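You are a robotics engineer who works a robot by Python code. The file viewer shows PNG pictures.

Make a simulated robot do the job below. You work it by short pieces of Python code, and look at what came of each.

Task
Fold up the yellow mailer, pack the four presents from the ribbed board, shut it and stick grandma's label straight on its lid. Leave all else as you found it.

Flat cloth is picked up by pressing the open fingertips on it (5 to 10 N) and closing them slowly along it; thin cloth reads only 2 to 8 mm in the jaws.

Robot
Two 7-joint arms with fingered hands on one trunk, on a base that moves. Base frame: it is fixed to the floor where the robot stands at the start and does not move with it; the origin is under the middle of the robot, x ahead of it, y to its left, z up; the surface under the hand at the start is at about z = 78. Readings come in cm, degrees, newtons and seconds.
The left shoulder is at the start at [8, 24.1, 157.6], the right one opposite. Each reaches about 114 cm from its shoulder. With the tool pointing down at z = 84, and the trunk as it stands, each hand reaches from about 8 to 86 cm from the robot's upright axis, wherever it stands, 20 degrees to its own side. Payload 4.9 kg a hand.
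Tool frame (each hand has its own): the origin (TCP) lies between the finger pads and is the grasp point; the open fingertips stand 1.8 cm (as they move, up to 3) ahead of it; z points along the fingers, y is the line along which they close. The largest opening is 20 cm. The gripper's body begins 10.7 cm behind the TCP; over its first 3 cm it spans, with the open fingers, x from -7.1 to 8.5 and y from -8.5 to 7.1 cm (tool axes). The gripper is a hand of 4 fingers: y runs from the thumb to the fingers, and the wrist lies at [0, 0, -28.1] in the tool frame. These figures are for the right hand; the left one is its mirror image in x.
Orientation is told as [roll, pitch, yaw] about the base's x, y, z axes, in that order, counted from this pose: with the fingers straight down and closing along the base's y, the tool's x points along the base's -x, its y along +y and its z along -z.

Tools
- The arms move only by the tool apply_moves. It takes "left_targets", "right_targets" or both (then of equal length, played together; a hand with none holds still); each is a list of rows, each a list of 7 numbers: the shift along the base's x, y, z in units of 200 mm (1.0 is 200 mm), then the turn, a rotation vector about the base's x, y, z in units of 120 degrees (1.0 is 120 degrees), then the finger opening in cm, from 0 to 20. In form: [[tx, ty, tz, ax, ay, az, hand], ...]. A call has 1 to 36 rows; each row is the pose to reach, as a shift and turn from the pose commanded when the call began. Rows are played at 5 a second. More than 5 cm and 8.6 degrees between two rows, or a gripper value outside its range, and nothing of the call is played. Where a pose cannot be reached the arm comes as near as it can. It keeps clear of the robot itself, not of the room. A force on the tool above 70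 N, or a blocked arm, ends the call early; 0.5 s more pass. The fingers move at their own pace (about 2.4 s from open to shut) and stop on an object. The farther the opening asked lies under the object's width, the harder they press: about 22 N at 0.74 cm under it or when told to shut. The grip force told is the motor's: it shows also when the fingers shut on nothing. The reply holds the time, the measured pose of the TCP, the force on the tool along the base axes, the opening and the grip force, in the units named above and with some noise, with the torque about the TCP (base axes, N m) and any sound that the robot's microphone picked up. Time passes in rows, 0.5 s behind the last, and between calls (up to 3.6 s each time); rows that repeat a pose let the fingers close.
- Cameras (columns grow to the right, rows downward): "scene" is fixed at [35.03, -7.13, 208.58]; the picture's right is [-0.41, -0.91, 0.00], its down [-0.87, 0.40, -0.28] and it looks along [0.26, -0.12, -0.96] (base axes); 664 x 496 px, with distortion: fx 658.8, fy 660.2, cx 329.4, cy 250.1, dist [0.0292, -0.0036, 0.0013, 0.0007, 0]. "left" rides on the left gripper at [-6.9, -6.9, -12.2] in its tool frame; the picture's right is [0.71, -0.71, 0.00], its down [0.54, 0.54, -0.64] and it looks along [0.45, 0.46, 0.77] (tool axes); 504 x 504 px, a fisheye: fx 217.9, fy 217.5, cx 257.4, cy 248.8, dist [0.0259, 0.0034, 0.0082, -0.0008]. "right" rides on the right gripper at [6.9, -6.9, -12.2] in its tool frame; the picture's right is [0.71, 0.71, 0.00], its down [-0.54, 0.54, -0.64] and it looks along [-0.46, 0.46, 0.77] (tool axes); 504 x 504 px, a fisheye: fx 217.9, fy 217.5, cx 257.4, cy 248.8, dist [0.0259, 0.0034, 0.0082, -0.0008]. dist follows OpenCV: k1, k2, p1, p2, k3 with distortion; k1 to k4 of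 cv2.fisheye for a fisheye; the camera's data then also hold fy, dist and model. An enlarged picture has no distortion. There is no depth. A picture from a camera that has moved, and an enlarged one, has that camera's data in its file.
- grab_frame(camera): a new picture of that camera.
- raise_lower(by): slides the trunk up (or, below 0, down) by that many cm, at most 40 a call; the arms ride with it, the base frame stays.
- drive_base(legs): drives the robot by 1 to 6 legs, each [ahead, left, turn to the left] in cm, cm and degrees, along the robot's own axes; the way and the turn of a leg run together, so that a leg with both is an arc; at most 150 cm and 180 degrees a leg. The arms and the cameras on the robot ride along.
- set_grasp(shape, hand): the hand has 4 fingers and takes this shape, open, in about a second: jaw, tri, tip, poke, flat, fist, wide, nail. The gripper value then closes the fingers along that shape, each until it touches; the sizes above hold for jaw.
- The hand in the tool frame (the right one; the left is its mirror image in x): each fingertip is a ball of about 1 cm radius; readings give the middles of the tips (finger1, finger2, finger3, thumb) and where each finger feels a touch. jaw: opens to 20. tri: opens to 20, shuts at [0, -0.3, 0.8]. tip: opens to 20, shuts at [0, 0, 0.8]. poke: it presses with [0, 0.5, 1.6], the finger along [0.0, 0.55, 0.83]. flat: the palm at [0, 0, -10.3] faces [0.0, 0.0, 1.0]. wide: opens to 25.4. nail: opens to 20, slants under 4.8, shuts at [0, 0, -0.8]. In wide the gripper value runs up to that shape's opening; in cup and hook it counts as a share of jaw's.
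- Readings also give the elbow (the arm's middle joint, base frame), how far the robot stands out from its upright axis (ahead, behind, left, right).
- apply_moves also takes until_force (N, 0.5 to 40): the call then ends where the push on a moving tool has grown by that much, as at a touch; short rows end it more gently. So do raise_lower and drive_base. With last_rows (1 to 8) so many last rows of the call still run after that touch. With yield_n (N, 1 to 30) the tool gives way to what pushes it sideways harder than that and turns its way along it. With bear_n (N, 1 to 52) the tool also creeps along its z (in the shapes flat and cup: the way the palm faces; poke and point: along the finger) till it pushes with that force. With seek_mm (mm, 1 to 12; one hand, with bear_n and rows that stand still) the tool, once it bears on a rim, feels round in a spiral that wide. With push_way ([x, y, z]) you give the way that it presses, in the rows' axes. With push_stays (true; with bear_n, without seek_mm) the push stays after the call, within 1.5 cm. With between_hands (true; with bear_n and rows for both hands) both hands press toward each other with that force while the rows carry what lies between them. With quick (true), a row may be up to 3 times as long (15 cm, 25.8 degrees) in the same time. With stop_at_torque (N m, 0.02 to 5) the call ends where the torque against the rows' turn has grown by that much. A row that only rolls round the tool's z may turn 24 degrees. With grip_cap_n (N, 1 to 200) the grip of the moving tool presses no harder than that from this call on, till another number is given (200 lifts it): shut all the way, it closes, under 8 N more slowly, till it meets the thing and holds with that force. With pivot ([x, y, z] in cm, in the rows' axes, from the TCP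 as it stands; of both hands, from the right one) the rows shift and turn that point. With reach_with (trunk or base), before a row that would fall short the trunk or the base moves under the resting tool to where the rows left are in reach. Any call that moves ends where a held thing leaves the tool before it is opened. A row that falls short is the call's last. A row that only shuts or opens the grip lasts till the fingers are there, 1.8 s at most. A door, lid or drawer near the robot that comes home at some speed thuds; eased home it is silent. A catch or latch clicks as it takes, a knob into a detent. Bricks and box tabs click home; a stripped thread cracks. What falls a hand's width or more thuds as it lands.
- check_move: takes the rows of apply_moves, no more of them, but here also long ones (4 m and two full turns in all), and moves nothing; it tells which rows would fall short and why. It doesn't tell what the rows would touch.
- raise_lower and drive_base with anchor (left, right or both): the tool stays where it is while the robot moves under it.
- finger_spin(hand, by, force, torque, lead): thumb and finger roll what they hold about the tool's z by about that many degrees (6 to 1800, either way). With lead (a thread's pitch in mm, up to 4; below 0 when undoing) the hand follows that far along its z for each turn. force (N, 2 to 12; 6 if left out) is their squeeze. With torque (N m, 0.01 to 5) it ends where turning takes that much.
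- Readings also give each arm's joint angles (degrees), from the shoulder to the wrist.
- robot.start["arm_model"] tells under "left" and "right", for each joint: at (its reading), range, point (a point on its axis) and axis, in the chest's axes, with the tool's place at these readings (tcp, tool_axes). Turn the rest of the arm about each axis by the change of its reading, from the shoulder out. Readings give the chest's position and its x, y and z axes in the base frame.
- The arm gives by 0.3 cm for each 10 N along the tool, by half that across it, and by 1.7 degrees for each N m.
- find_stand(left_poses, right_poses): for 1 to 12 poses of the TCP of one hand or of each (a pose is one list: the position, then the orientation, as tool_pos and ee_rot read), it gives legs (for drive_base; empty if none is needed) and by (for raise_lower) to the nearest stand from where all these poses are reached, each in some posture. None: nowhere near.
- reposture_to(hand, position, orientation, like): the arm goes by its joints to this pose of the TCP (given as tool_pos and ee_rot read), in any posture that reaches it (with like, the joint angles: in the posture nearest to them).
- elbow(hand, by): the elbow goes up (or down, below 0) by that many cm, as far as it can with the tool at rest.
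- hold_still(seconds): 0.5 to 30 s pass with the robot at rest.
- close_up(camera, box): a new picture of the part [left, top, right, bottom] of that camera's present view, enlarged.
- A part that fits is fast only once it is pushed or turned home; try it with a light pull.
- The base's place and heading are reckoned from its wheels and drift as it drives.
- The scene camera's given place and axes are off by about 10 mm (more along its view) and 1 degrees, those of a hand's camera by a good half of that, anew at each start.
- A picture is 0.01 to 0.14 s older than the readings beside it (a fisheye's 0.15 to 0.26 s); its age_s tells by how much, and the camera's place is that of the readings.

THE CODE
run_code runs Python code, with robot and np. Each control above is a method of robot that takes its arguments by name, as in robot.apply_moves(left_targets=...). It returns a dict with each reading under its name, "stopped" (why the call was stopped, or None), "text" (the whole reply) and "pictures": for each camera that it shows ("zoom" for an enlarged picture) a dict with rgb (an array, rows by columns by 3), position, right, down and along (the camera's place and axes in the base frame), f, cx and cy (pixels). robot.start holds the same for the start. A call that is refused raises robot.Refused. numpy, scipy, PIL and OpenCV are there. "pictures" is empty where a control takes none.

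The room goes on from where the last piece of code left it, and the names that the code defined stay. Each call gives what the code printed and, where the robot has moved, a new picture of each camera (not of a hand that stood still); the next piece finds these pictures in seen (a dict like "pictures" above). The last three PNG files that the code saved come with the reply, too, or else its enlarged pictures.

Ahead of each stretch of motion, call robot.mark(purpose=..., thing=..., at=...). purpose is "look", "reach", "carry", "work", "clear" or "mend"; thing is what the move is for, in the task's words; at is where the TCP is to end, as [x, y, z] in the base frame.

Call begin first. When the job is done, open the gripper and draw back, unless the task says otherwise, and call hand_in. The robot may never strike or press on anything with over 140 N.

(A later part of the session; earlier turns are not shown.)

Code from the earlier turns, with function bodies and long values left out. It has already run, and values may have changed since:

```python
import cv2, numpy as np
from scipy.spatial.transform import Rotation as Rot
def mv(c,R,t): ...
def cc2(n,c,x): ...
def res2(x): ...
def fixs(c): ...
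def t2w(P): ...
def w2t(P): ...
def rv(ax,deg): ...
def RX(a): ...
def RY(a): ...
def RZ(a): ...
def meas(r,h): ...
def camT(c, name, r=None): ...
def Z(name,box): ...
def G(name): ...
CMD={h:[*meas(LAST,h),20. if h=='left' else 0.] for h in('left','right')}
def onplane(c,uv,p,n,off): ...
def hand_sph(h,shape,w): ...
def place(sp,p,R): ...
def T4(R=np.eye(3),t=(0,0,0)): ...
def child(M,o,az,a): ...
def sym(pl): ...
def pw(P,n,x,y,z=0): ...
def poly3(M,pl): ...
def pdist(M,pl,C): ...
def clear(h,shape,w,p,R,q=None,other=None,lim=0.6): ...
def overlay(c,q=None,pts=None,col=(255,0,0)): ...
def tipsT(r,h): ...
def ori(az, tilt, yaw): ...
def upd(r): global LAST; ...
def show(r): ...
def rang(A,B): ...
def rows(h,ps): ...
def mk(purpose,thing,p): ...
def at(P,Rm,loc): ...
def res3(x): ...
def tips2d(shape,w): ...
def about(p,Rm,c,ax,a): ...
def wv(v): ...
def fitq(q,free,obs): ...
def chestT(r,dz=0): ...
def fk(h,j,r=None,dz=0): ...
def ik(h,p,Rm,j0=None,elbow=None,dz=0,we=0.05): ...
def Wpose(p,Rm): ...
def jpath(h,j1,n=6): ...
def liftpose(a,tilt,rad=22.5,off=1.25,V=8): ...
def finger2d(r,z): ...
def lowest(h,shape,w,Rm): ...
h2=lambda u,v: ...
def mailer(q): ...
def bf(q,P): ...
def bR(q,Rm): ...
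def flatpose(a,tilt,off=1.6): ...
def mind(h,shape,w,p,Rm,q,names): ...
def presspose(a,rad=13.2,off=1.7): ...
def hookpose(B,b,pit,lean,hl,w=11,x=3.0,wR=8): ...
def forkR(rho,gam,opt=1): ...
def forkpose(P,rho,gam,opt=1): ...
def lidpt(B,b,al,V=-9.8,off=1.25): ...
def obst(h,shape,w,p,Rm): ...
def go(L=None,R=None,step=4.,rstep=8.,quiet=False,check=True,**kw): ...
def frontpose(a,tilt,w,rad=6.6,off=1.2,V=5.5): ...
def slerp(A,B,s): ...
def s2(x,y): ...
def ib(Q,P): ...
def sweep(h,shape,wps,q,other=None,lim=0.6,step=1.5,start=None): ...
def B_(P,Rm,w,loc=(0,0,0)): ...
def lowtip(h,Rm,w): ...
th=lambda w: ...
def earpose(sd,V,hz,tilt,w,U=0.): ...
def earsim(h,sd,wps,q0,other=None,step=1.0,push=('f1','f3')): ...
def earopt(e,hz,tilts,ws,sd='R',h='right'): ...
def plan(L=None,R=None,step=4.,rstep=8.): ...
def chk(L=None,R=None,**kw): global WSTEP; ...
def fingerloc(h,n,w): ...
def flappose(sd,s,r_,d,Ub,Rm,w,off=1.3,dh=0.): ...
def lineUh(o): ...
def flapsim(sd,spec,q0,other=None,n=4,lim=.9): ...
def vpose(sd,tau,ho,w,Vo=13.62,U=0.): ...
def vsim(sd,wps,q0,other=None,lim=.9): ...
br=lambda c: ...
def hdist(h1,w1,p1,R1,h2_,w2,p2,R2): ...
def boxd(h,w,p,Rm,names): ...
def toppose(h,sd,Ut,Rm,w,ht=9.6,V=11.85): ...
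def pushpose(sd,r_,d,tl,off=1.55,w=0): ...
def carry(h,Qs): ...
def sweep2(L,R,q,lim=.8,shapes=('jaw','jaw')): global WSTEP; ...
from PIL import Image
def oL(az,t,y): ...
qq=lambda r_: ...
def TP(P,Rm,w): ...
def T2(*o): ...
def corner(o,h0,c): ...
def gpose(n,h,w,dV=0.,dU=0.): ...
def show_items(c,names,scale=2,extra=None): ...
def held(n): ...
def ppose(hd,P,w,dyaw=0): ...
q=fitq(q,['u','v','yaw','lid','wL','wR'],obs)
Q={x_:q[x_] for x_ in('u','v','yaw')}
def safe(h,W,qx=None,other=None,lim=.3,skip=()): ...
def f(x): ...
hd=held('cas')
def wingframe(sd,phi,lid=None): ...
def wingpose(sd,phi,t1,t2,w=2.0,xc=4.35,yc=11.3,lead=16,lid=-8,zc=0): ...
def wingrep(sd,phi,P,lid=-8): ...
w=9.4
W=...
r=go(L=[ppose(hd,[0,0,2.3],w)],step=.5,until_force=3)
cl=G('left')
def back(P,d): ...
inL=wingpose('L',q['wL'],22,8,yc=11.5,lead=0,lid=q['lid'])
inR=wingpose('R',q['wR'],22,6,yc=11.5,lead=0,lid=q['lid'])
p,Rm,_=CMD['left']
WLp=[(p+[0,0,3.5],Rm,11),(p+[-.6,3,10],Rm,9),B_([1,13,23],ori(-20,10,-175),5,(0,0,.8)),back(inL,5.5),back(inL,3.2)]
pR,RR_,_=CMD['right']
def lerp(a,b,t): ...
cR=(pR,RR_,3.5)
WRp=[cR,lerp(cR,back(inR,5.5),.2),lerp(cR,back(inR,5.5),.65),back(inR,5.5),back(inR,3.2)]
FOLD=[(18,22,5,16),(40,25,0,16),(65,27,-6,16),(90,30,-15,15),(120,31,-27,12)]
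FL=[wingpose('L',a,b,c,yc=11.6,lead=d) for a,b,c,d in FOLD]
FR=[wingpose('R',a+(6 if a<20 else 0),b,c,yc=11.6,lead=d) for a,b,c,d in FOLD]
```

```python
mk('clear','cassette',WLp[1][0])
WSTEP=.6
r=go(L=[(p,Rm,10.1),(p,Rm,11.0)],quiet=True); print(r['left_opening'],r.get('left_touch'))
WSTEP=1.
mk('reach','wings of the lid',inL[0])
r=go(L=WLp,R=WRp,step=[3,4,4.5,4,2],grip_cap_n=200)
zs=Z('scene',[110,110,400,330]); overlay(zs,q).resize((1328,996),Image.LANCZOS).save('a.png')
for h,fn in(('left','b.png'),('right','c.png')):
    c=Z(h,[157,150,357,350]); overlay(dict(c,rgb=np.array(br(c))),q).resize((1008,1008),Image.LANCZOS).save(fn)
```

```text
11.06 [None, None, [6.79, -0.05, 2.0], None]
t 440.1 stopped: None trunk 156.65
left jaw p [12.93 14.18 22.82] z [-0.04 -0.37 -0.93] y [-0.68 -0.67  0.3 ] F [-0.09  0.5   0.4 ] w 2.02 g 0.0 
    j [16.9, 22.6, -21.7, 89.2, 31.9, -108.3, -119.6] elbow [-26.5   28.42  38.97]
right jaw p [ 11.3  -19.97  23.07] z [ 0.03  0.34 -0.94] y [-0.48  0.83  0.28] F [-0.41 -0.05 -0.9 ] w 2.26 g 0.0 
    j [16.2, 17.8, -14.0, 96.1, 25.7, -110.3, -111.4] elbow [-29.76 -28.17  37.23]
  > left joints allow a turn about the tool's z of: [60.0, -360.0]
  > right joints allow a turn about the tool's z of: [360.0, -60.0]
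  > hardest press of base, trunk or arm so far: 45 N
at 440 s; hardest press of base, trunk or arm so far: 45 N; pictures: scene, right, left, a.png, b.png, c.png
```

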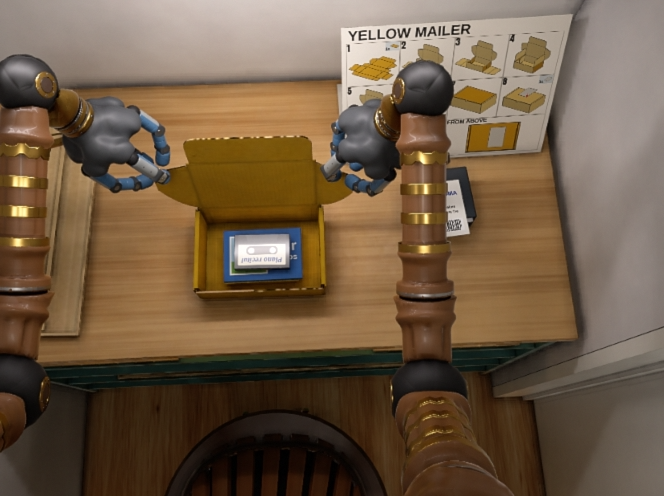

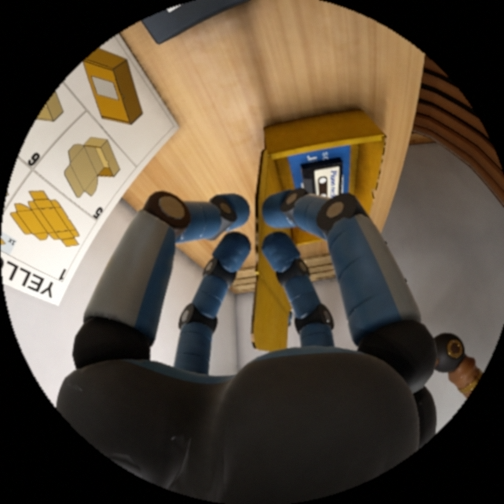

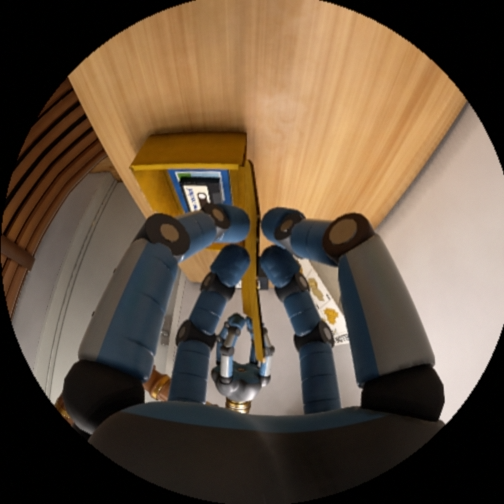

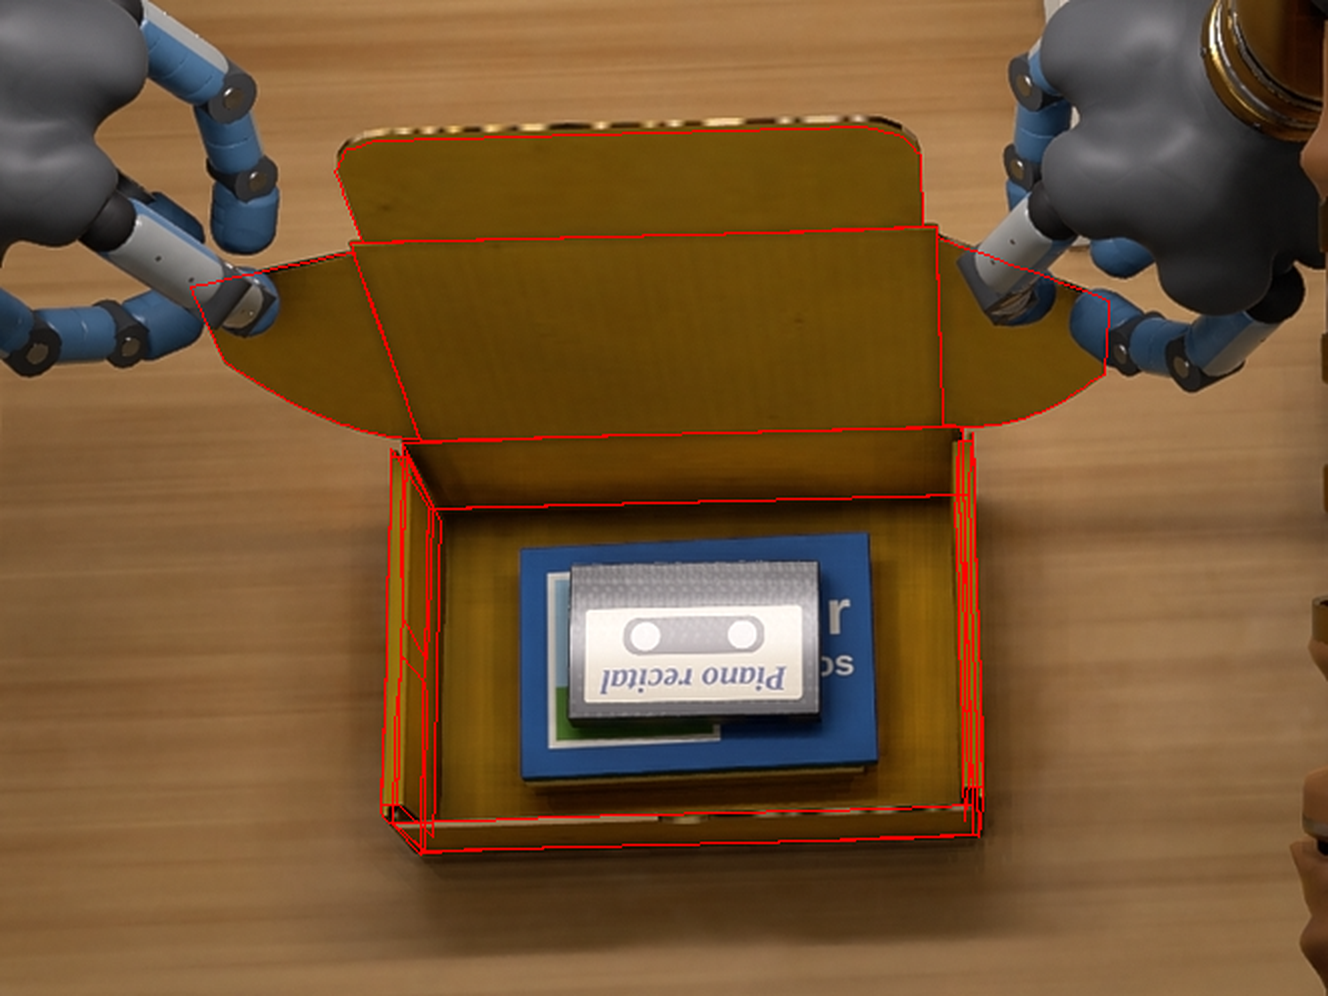

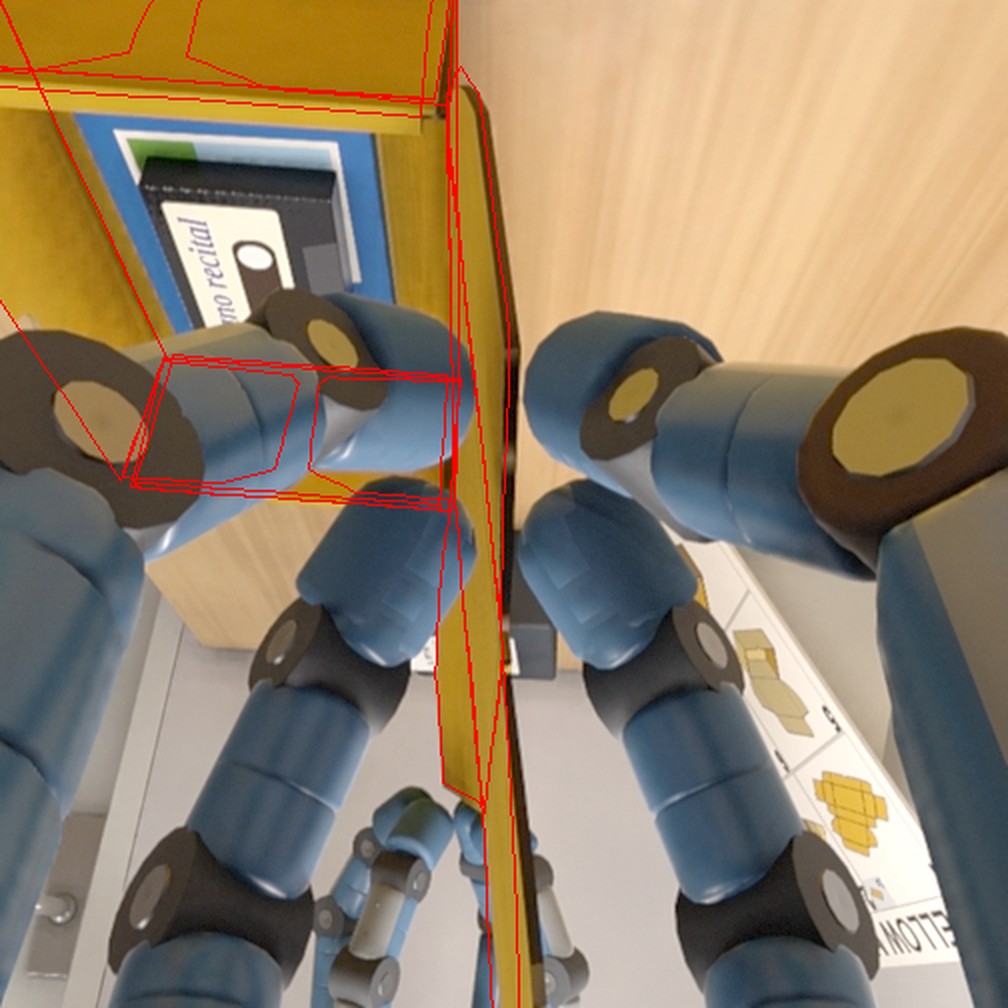

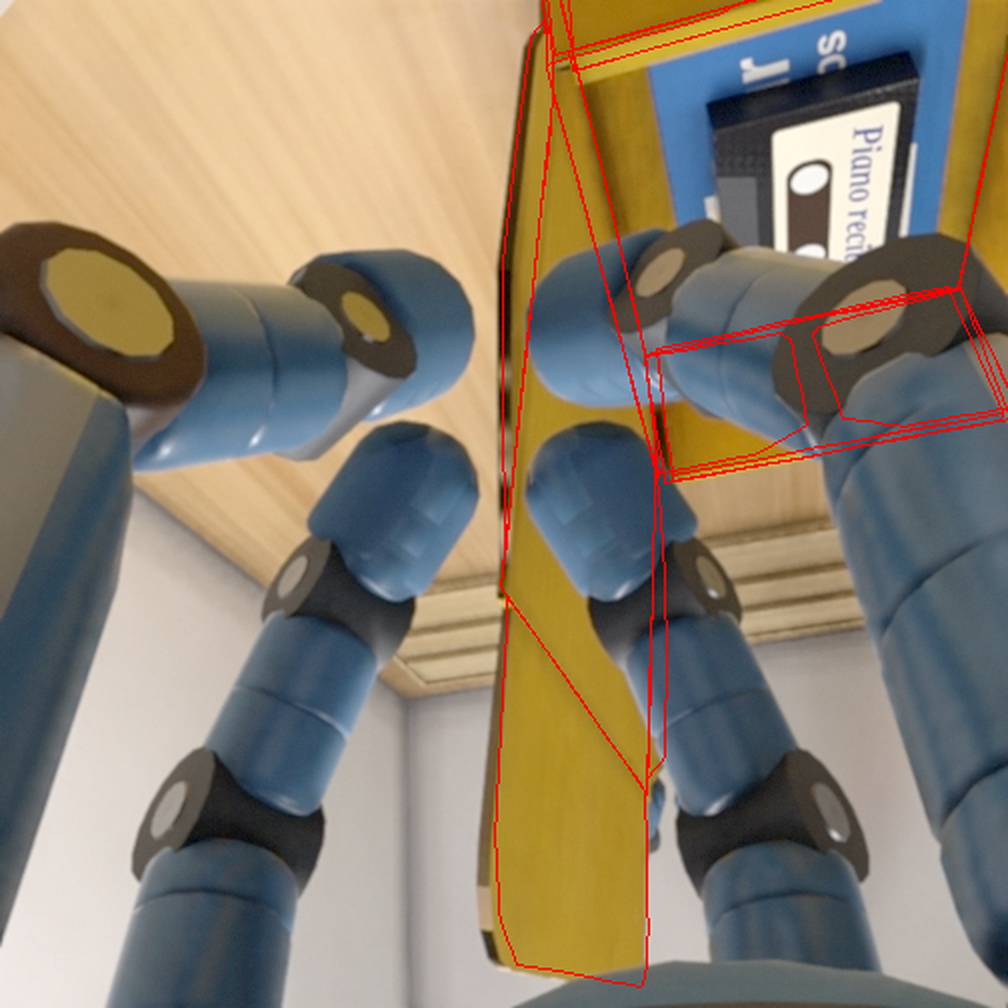

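```python
mk('work','wings of the lid',FL[-1][0])
r=go(L=[inL],R=[inR],step=1.0,until_force=4,quiet=True); print(r['stopped'],r.get('left_touch'),r.get('right_touch'))
assert not r['stopped']
r=go(L=FL[:3],R=FR[:3],step=1.5,rstep=6,until_force=8)
qx=dict(q,wL=65,wR=65,lid=-8)
zs=Z('scene',[110,110,400,330]); overlay(zs,qx).resize((1328,996),Image.LANCZOS).save('a.png')
for h,fn in(('left','b.png'),('right','c.png')):
    c=Z(h,[137,90,377,330]); overlay(dict(c,rgb=np.array(br(c))),qx).resize((1008,1008),Image.LANCZOS).save(fn)
```

```text
None None None
t 445.0 stopped: None trunk 156.63
left jaw p [ 8.73 10.58 20.87] z [ 0.18 -0.27 -0.94] y [ 0.53 -0.78  0.33] F [-0.37  0.39  0.3 ] w 1.88 g 0.0 
    j [7.2, 8.8, -15.3, 104.9, 16.6, -99.6, -43.1] elbow [-35.87  24.07  34.98]
right jaw p [  8.65 -16.23  20.6 ] z [ 0.19  0.28 -0.94] y [0.55 0.77 0.34] F [ 0.13 -0.06  0.8 ] w 2.2 g 0.2 
    j [8.0, 7.6, -9.2, 105.6, 17.4, -100.6, -48.3] elbow [-36.84 -25.24  34.85]
  > left_touch: [-, [0.63, 1.68, 0.75], -, [-0.72, -1.61, 0.89]]
  > right_touch: [-, [-0.81, 1.69, 0.8], -, [0.71, -1.62, 0.85]]
  > left joints allow a turn about the tool's z of: [130.0, -220.0]
  > right joints allow a turn about the tool's z of: [220.0, -120.0]
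  > hardest press of base, trunk or arm so far: 45 N
at 445 s; hardest press of base, trunk or arm so far: 45 N; pictures: scene, right, left, a.png, b.png, c.png
```

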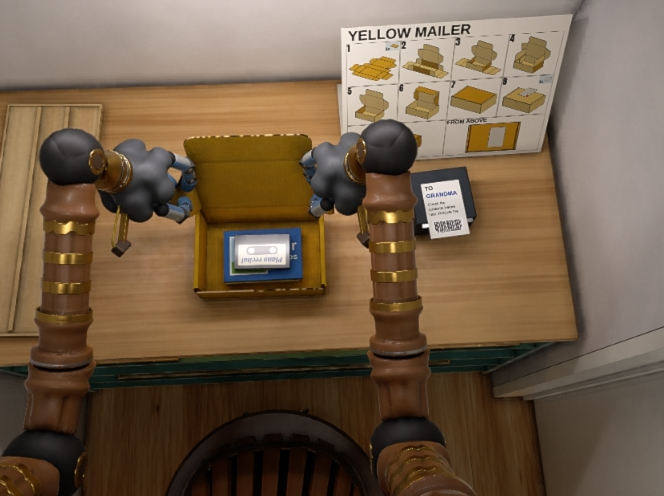

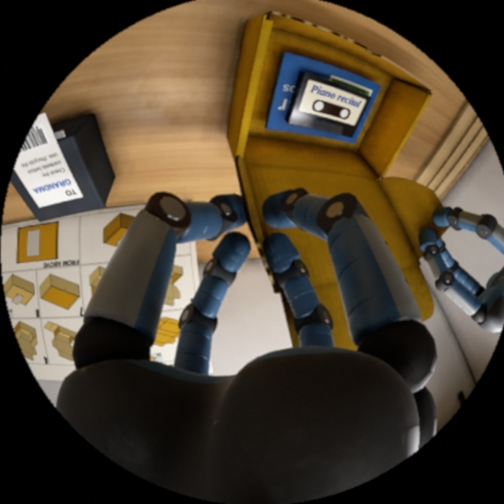

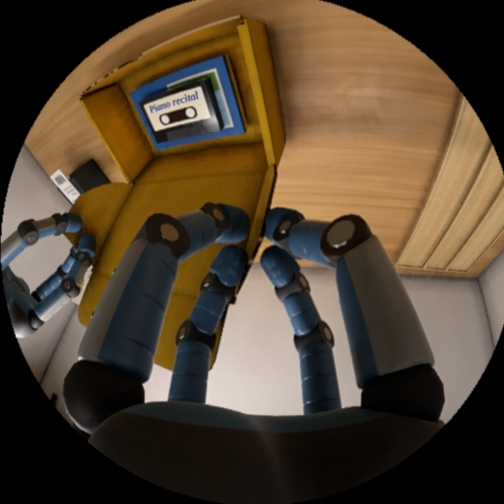

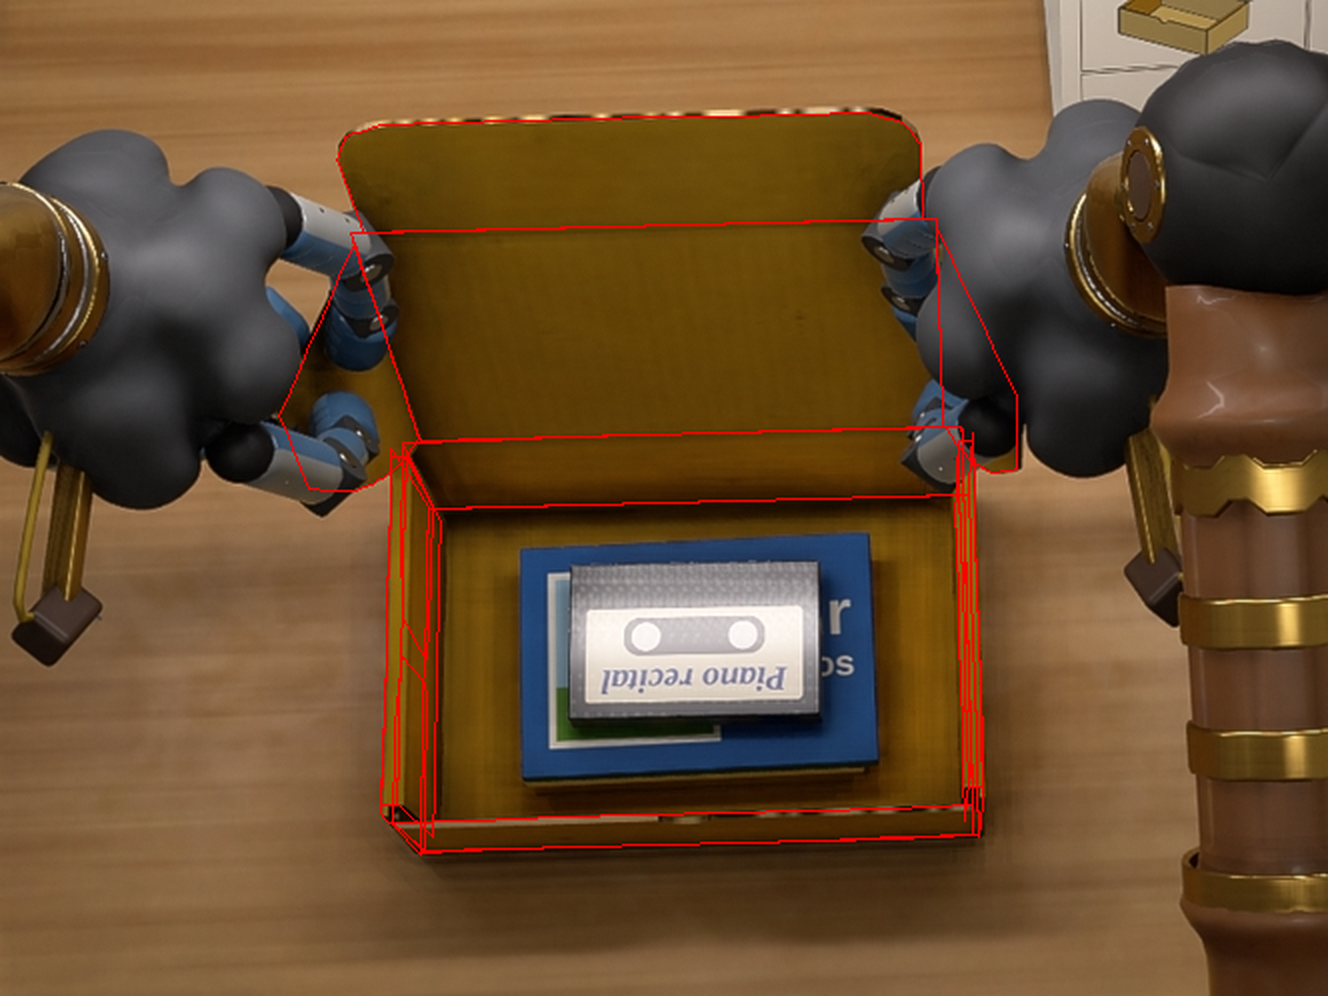

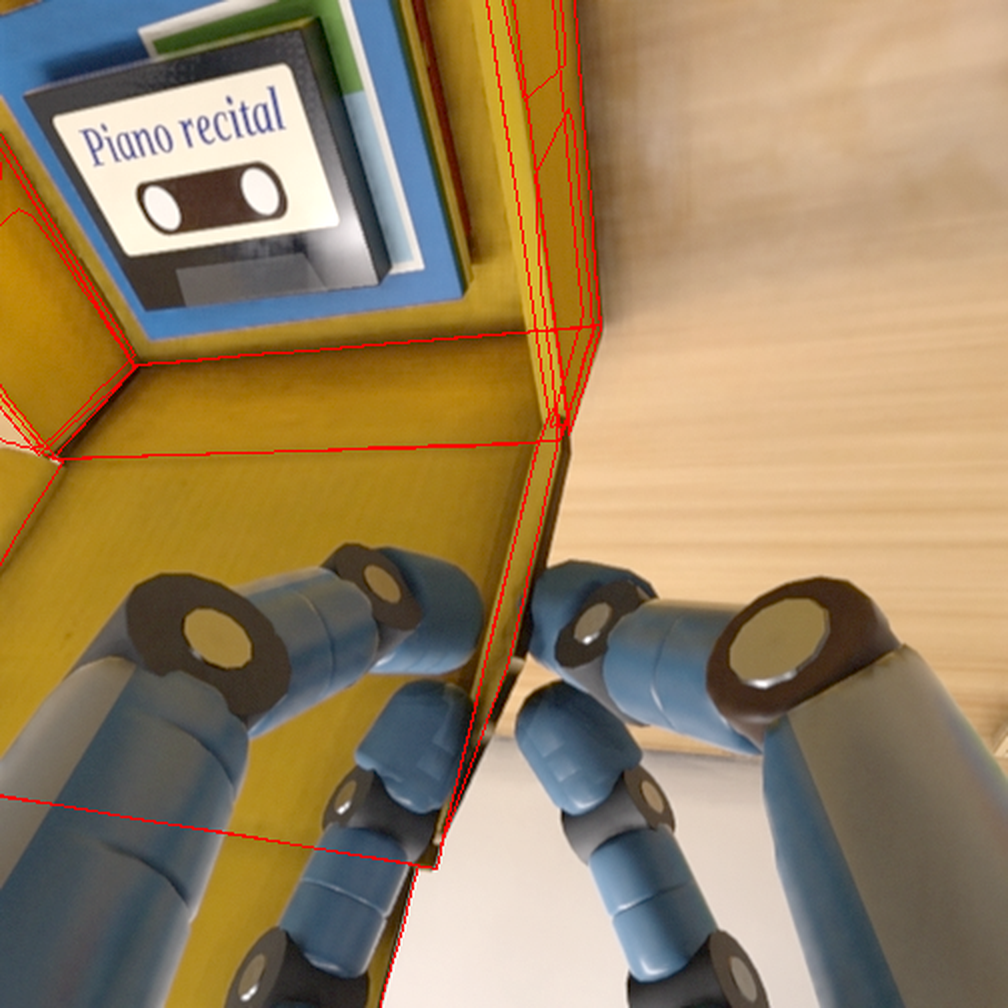

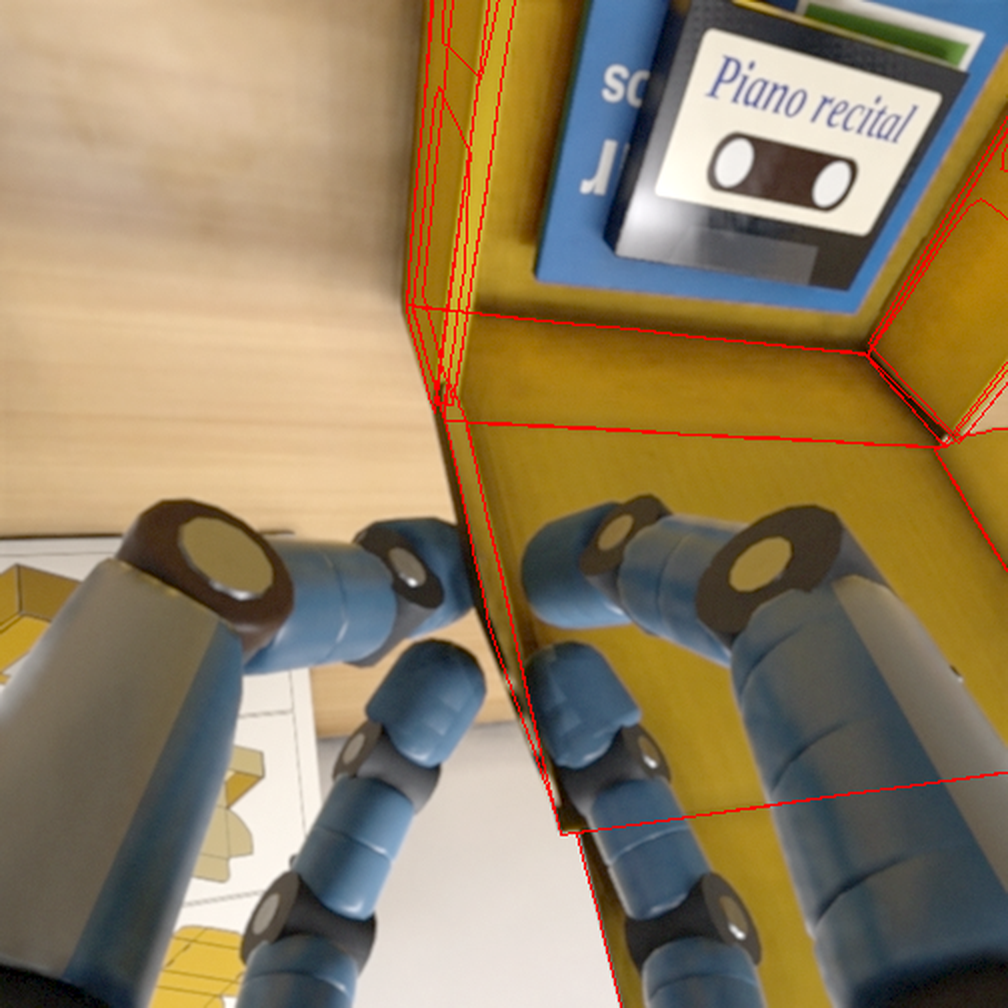

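```python
r=go(L=FL[3:],R=FR[3:],step=1.5,rstep=6,until_force=8)
qx=dict(q,wL=120,wR=120,lid=-8)
zs=Z('scene',[110,110,400,330]); overlay(zs,qx).resize((1328,996),Image.LANCZOS).save('a.png')
BK=[(100,30,-15,8),(82,27,-4,0)]
BL=[wingpose('L',a,b,c,yc=11.6,lead=d) for a,b,c,d in BK]; BR=[wingpose('R',a,b,c,yc=11.6,lead=d) for a,b,c,d in BK]
r=go(L=BL,R=BR,step=2,rstep=8)
qx=dict(q,wL=82,wR=82,lid=-8)
for h,fn in(('left','b.png'),('right','c.png')):
    c=Z(h,[137,90,377,330]); overlay(dict(c,rgb=np.array(br(c))),qx).resize((1008,1008),Image.LANCZOS).save(fn)
```

```text
t 447.4 stopped: None trunk 156.53
left jaw p [ 8.89  6.02 20.68] z [ 0.45 -0.11 -0.89] y [ 0.88 -0.14  0.46] F [-1.63  1.94  0.8 ] w 1.83 g 0.4 
    j [-0.6, 1.6, -18.6, 110.6, -1.8, -84.5, 9.3] elbow [-41.72  22.48  33.96]
right jaw p [  8.57 -12.29  20.73] z [ 0.45  0.1  -0.89] y [0.88 0.12 0.46] F [ 0.09 -0.5   1.1 ] w 2.19 g 0.1 
    j [0.9, -0.5, -13.1, 113.0, 0.1, -85.3, 4.0] elbow [-42.84 -23.48  33.82]
  > left_touch: [-, [0.35, 1.3, 0.38], -, [-0.59, -1.68, 1.47]]
  > right_touch: [-, [-0.67, 1.54, 0.47], -, [0.55, -1.76, 1.32]]
  > left joints allow a turn about the tool's z of: [180.0, -160.0]
  > right joints allow a turn about the tool's z of: [160.0, -170.0]
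  > hardest press of base, trunk or arm so far: 45 N
t 449.1 stopped: None trunk 156.69
left jaw p [ 8.56  9.08 20.96] z [ 0.26 -0.13 -0.96] y [ 0.55 -0.79  0.26] F [-0.5  -0.09  0.5 ] w 2.0 g 0.0 
    j [3.1, 7.1, -17.7, 107.6, 5.6, -97.4, -37.7] elbow [-37.3   23.01  34.51]
right jaw p [  8.4  -14.87  20.86] z [ 0.26  0.13 -0.96] y [0.57 0.78 0.26] F [ 0.83 -0.21  0.3 ] w 2.1 g 0.0 
    j [3.9, 5.5, -11.7, 109.3, 6.3, -98.2, -42.8] elbow [-38.39 -23.94  34.62]
  > left joints allow a turn about the tool's z of: [140.0, -210.0]
  > right joints allow a turn about the tool's z of: [210.0, -130.0]
  > hardest press of base, trunk or arm so far: 45 N
at 449 s; hardest press of base, trunk or arm so far: 45 N; pictures: scene, right, left, a.png, b.png, c.png
```

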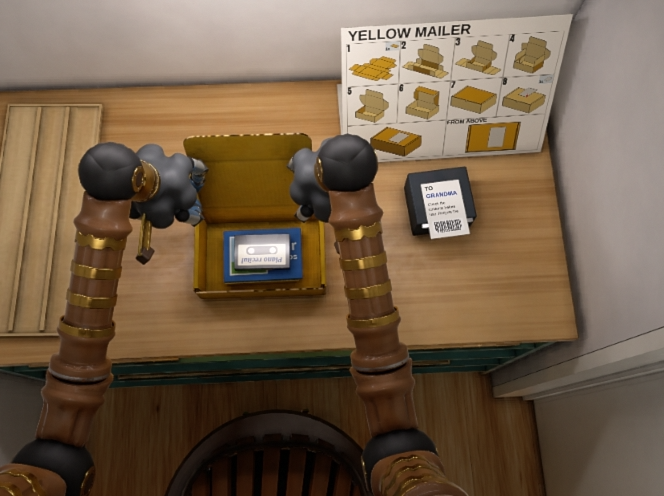

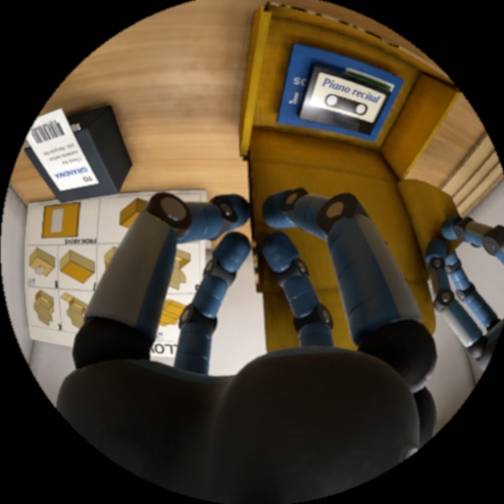

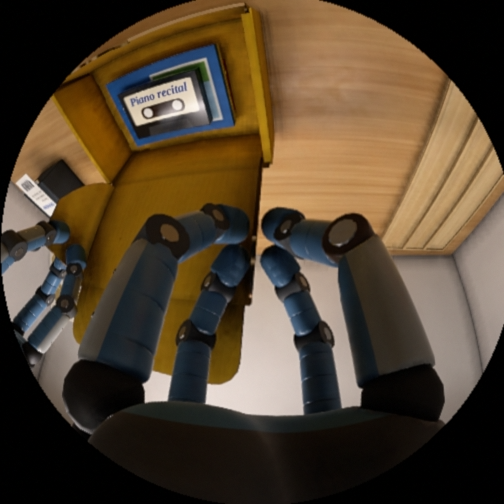

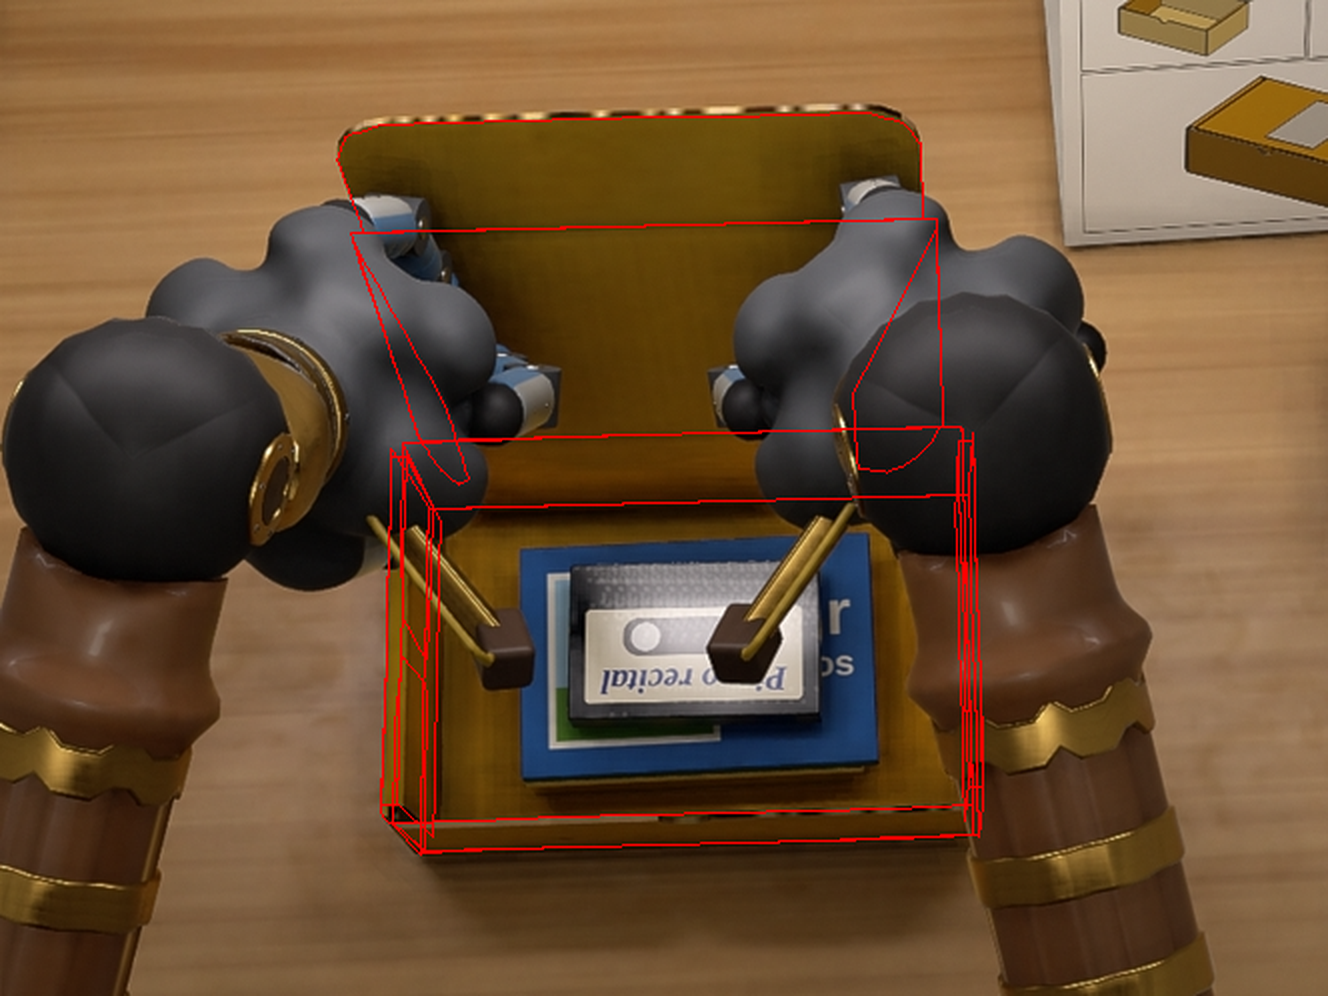

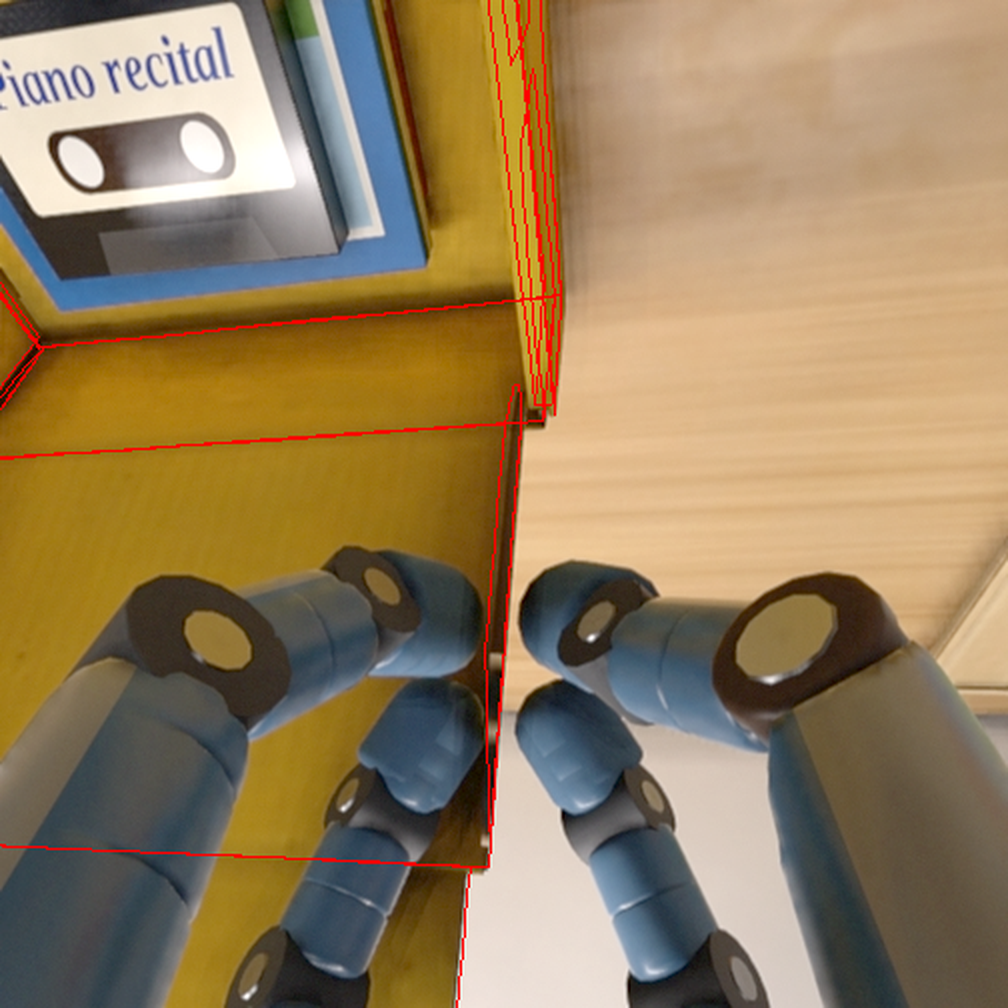

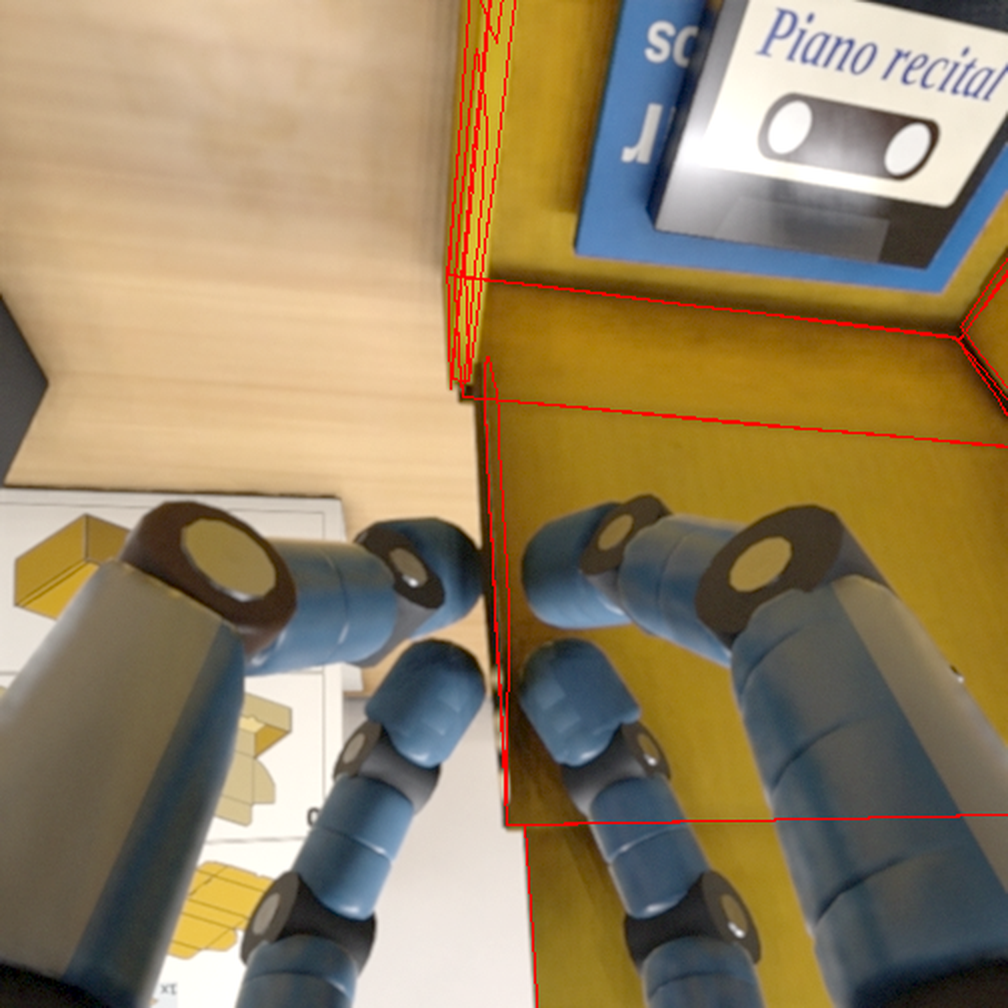

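```python
c1=Z('left',[235,140,295,200]); br(c1).resize((1008,1008),Image.LANCZOS).save('a.png')
c2=Z('right',[218,135,278,195]); br(c2).resize((1008,1008),Image.LANCZOS).save('b.png')
```

```text
at 449 s; hardest press of base, trunk or arm so far: 45 N; pictures: a.png, b.png
```

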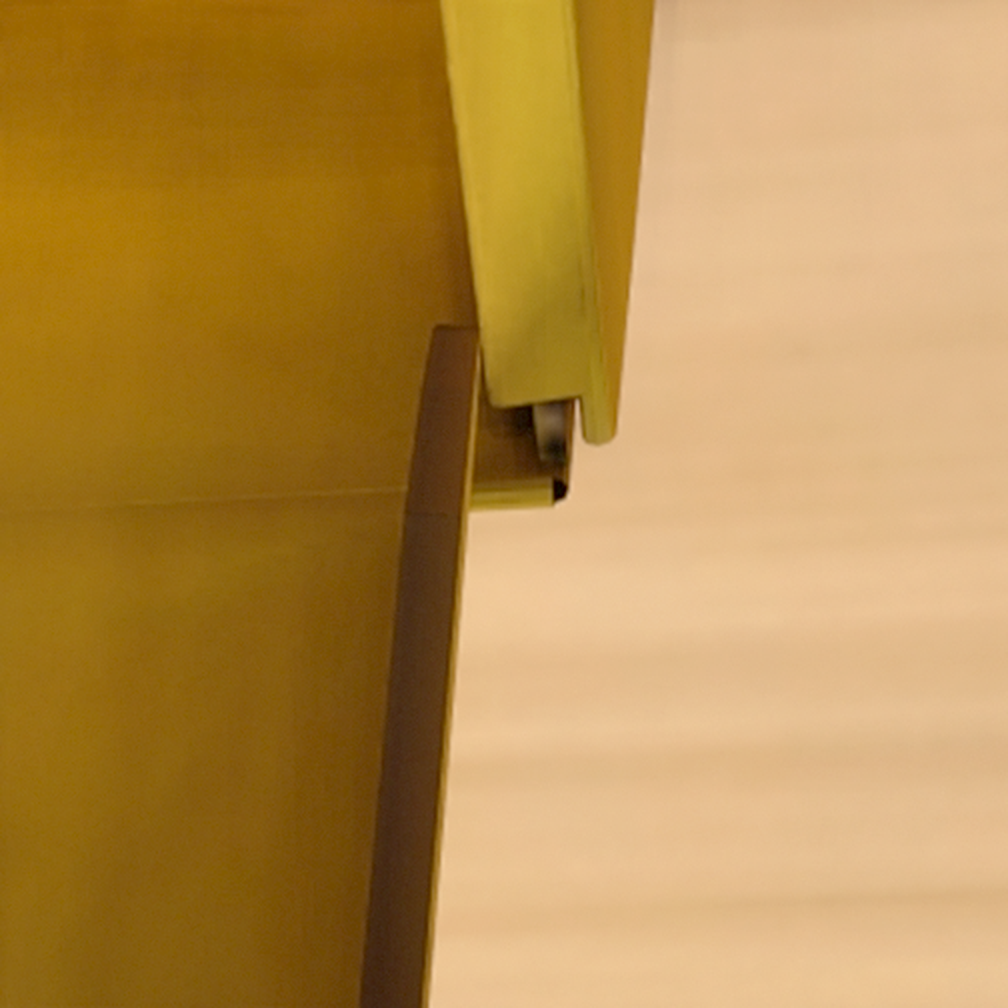

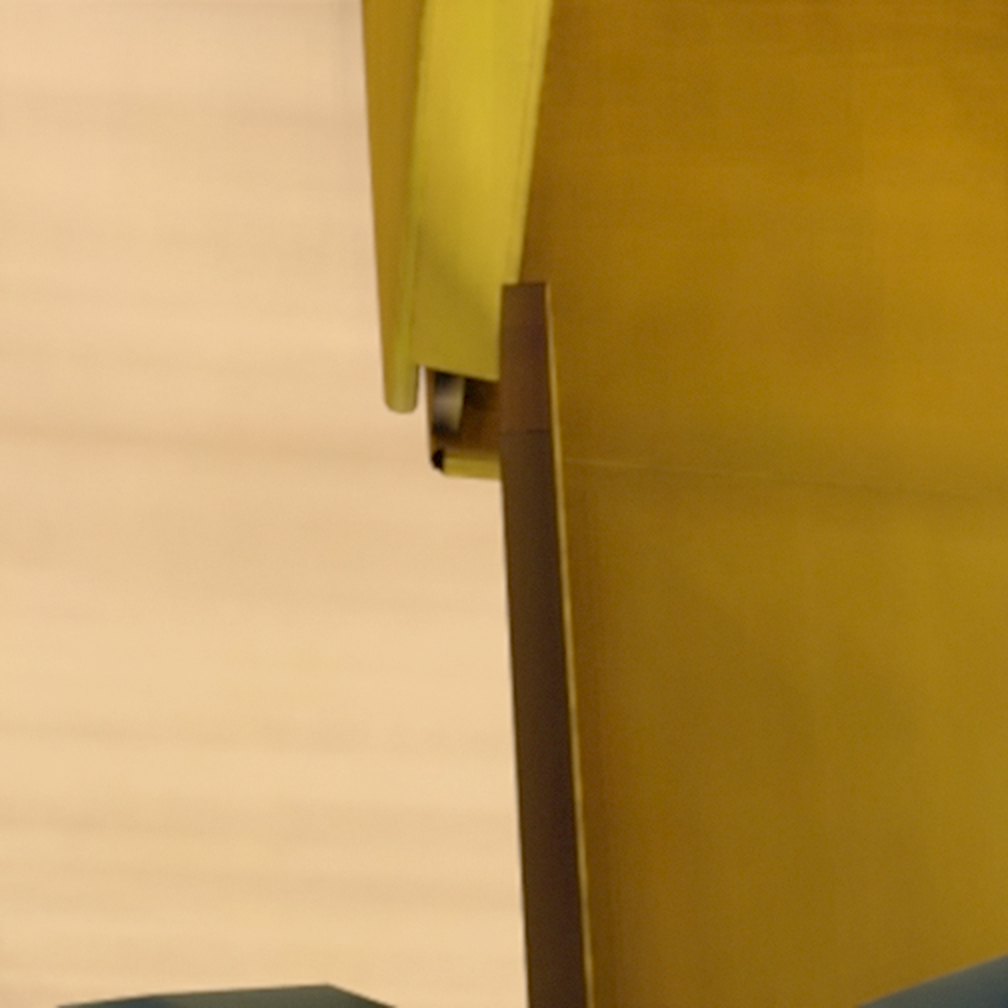

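```python
q.update(wL=82,wR=81,lid=-8.3,tuck=1.5)
def tuckpose(phi,theta,w,x=5.9,lid=None,V=-1.0,z=0):
    qx=dict(q,tuck=phi,lid=q['lid'] if lid is None else lid); c=ib(Q,pw(mailer(qx)['tuck'] and mailer(qx),'tuck',x,0,z)); c[1]=V
    return B_(c,ori(0,theta,-45),w,(0,0,.8))
t_in=tuckpose(q['tuck'],3,2.6)
TF=[tuckpose(a,b,0) for a,b in((10,11),(30,28),(60,52),(100,82))]
wait=B_([14.5,20,13],ori(-90,8,-135),8,(0,0,.8))
WLp=[back(BL[-1],4.2),B_([6,17,25],ori(-40,14,-135),3,(0,0,.8)),B_([12,21,19],ori(-70,10,-135),6,(0,0,.8)),wait]
WRp=[back(BR[-1],4.2),B_([4.5,-9.5,30],ori(10,18,-41),2.6,(0,0,.8)),B_([9,-4,33],ori(0,9,-45),2.6,(0,0,.8)),back(t_in,3.0)]
sweep2(WLp,WRp,q,lim=1.2)
chk(L=WLp+[wait]*5,R=WRp+[t_in]+TF)
j=None
for P in [back(t_in,3),t_in]+TF:
    j,e,el=ik('right',P[0],P[1],j0=j); print(P[0].round(1),j.round(0),e.round(2),el.round(0))
for (a,b),P in zip(((10,11),(30,28),(60,52),(100,82)),TF): print(a,clear('right','jaw',.7,P[0],P[1],dict(q,tuck=a),('left','jaw',8,*wait[:2]),.8))
```

```text
0 ['L:wL/f1tip 0.2', 'R:wR/f2tip 0.3']
1 []
2 []
3 ['R:tuck/f2tip 1.0']
every row is in reach
[14.4 -4.  32.6] [  14.   39.  -49.   92.   30. -114.   -2.] 0.0 [-17. -29.  46.]
[14.5 -4.  29.6] [  15.   37.  -50.   90.   28. -111.   -3.] 0.0 [-18. -29.  45.]
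[13.6 -4.  29.7] [  19.   33.  -54.   99.   21. -108.   -3.] 0.0 [-21. -29.  42.]
[11.3 -4.  29.3] [ 28.  20. -63. 112.   1. -98.  -7.] 0.0 [-30. -29.  37.]
[ 8.5 -4.  27.4] [ 23. -11. -49. 117. -29. -62. -21.] 0.0 [-51. -19.  34.]
[ 6.9 -3.9 23.3] [  2. -18. -28. 101. -91. -27.  41.] 0.0 [-57. -22.  35.]
10 ['tuck/f1tip -0.2', 'tuck/f2tip -0.2', 'tuck/f3tip -0.2', 'tuck/thtip -0.2']
30 ['tuck/f1tip -0.1', 'tuck/f2tip -0.1', 'tuck/f3tip -0.1', 'tuck/thtip -0.1']
60 ['tuck/f1tip -0.1', 'tuck/f2tip -0.1', 'tuck/f3tip -0.1', 'tuck/thtip -0.1']
100 ['tuck/f1tip -0.1', 'tuck/f2tip -0.1', 'tuck/f3tip -0.1', 'tuck/thtip -0.1']
at 449 s; hardest press of base, trunk or arm so far: 45 N; pictures: scene
```

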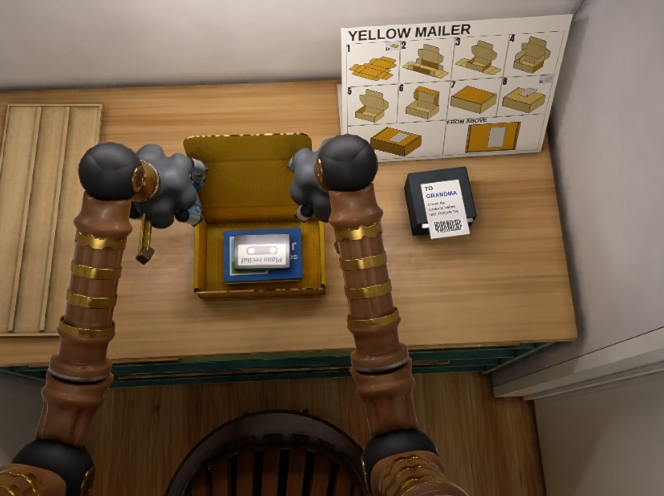

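```python
t_in=tuckpose(q['tuck'],4,2.6,V=-3)
WRp=[back(BR[-1],4.2),B_([4.5,-10,30],ori(10,18,-41),2.6,(0,0,.8)),B_([9,-5.5,33],ori(0,10,-45),2.6,(0,0,.8)),back(t_in,3.0)]
mk('clear','wings of the lid',WRp[0][0])
r=go(L=WLp[:1],R=WRp[:1],step=2,quiet=True)
mk('reach','tuck flap of the lid',t_in[0])
r=go(L=WLp[1:],R=WRp[1:],step=[4,4,3])
zs=Z('scene',[110,110,400,330]); overlay(zs,q).resize((1328,996),Image.LANCZOS).save('a.png')
c=Z('right',[107,90,407,330]); overlay(dict(c,rgb=np.array(br(c))),q).resize((1008,1008),Image.LANCZOS).save('c.png')
cl=G('left'); overlay(dict(cl,rgb=np.array(br(cl))),q).resize((1008,1008),Image.LANCZOS).save('b.png')
```

```text
t 453.4 stopped: None trunk 156.42
left jaw p [16.94 17.   13.74] z [-0.01 -0.14 -0.99] y [ 0.7  -0.71  0.09] F [ 0.18 -0.46 -0.3 ] w 7.92 g 0.1 
    j [5.7, 24.4, -12.6, 75.2, 13.1, -98.1, -38.1] elbow [-24.57  25.01  39.82]
right jaw p [14.42 -5.95 32.48] z [ 0.07 -0.01 -1.  ] y [0.72 0.7  0.04] F [-0.21 -0.3  -1.  ] w 2.56 g 0.0 
    j [19.0, 38.8, -53.2, 95.6, 30.8, -114.0, -1.4] elbow [-17.57 -31.06  45.48]
  > left joints allow a turn about the tool's z of: [150.0, -260.0]
  > right joints allow a turn about the tool's z of: [170.0, -190.0]
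  > hardest press of base, trunk or arm so far: 45 N
at 453 s; hardest press of base, trunk or arm so far: 45 N; pictures: scene, right, left, a.png, c.png, b.png
```

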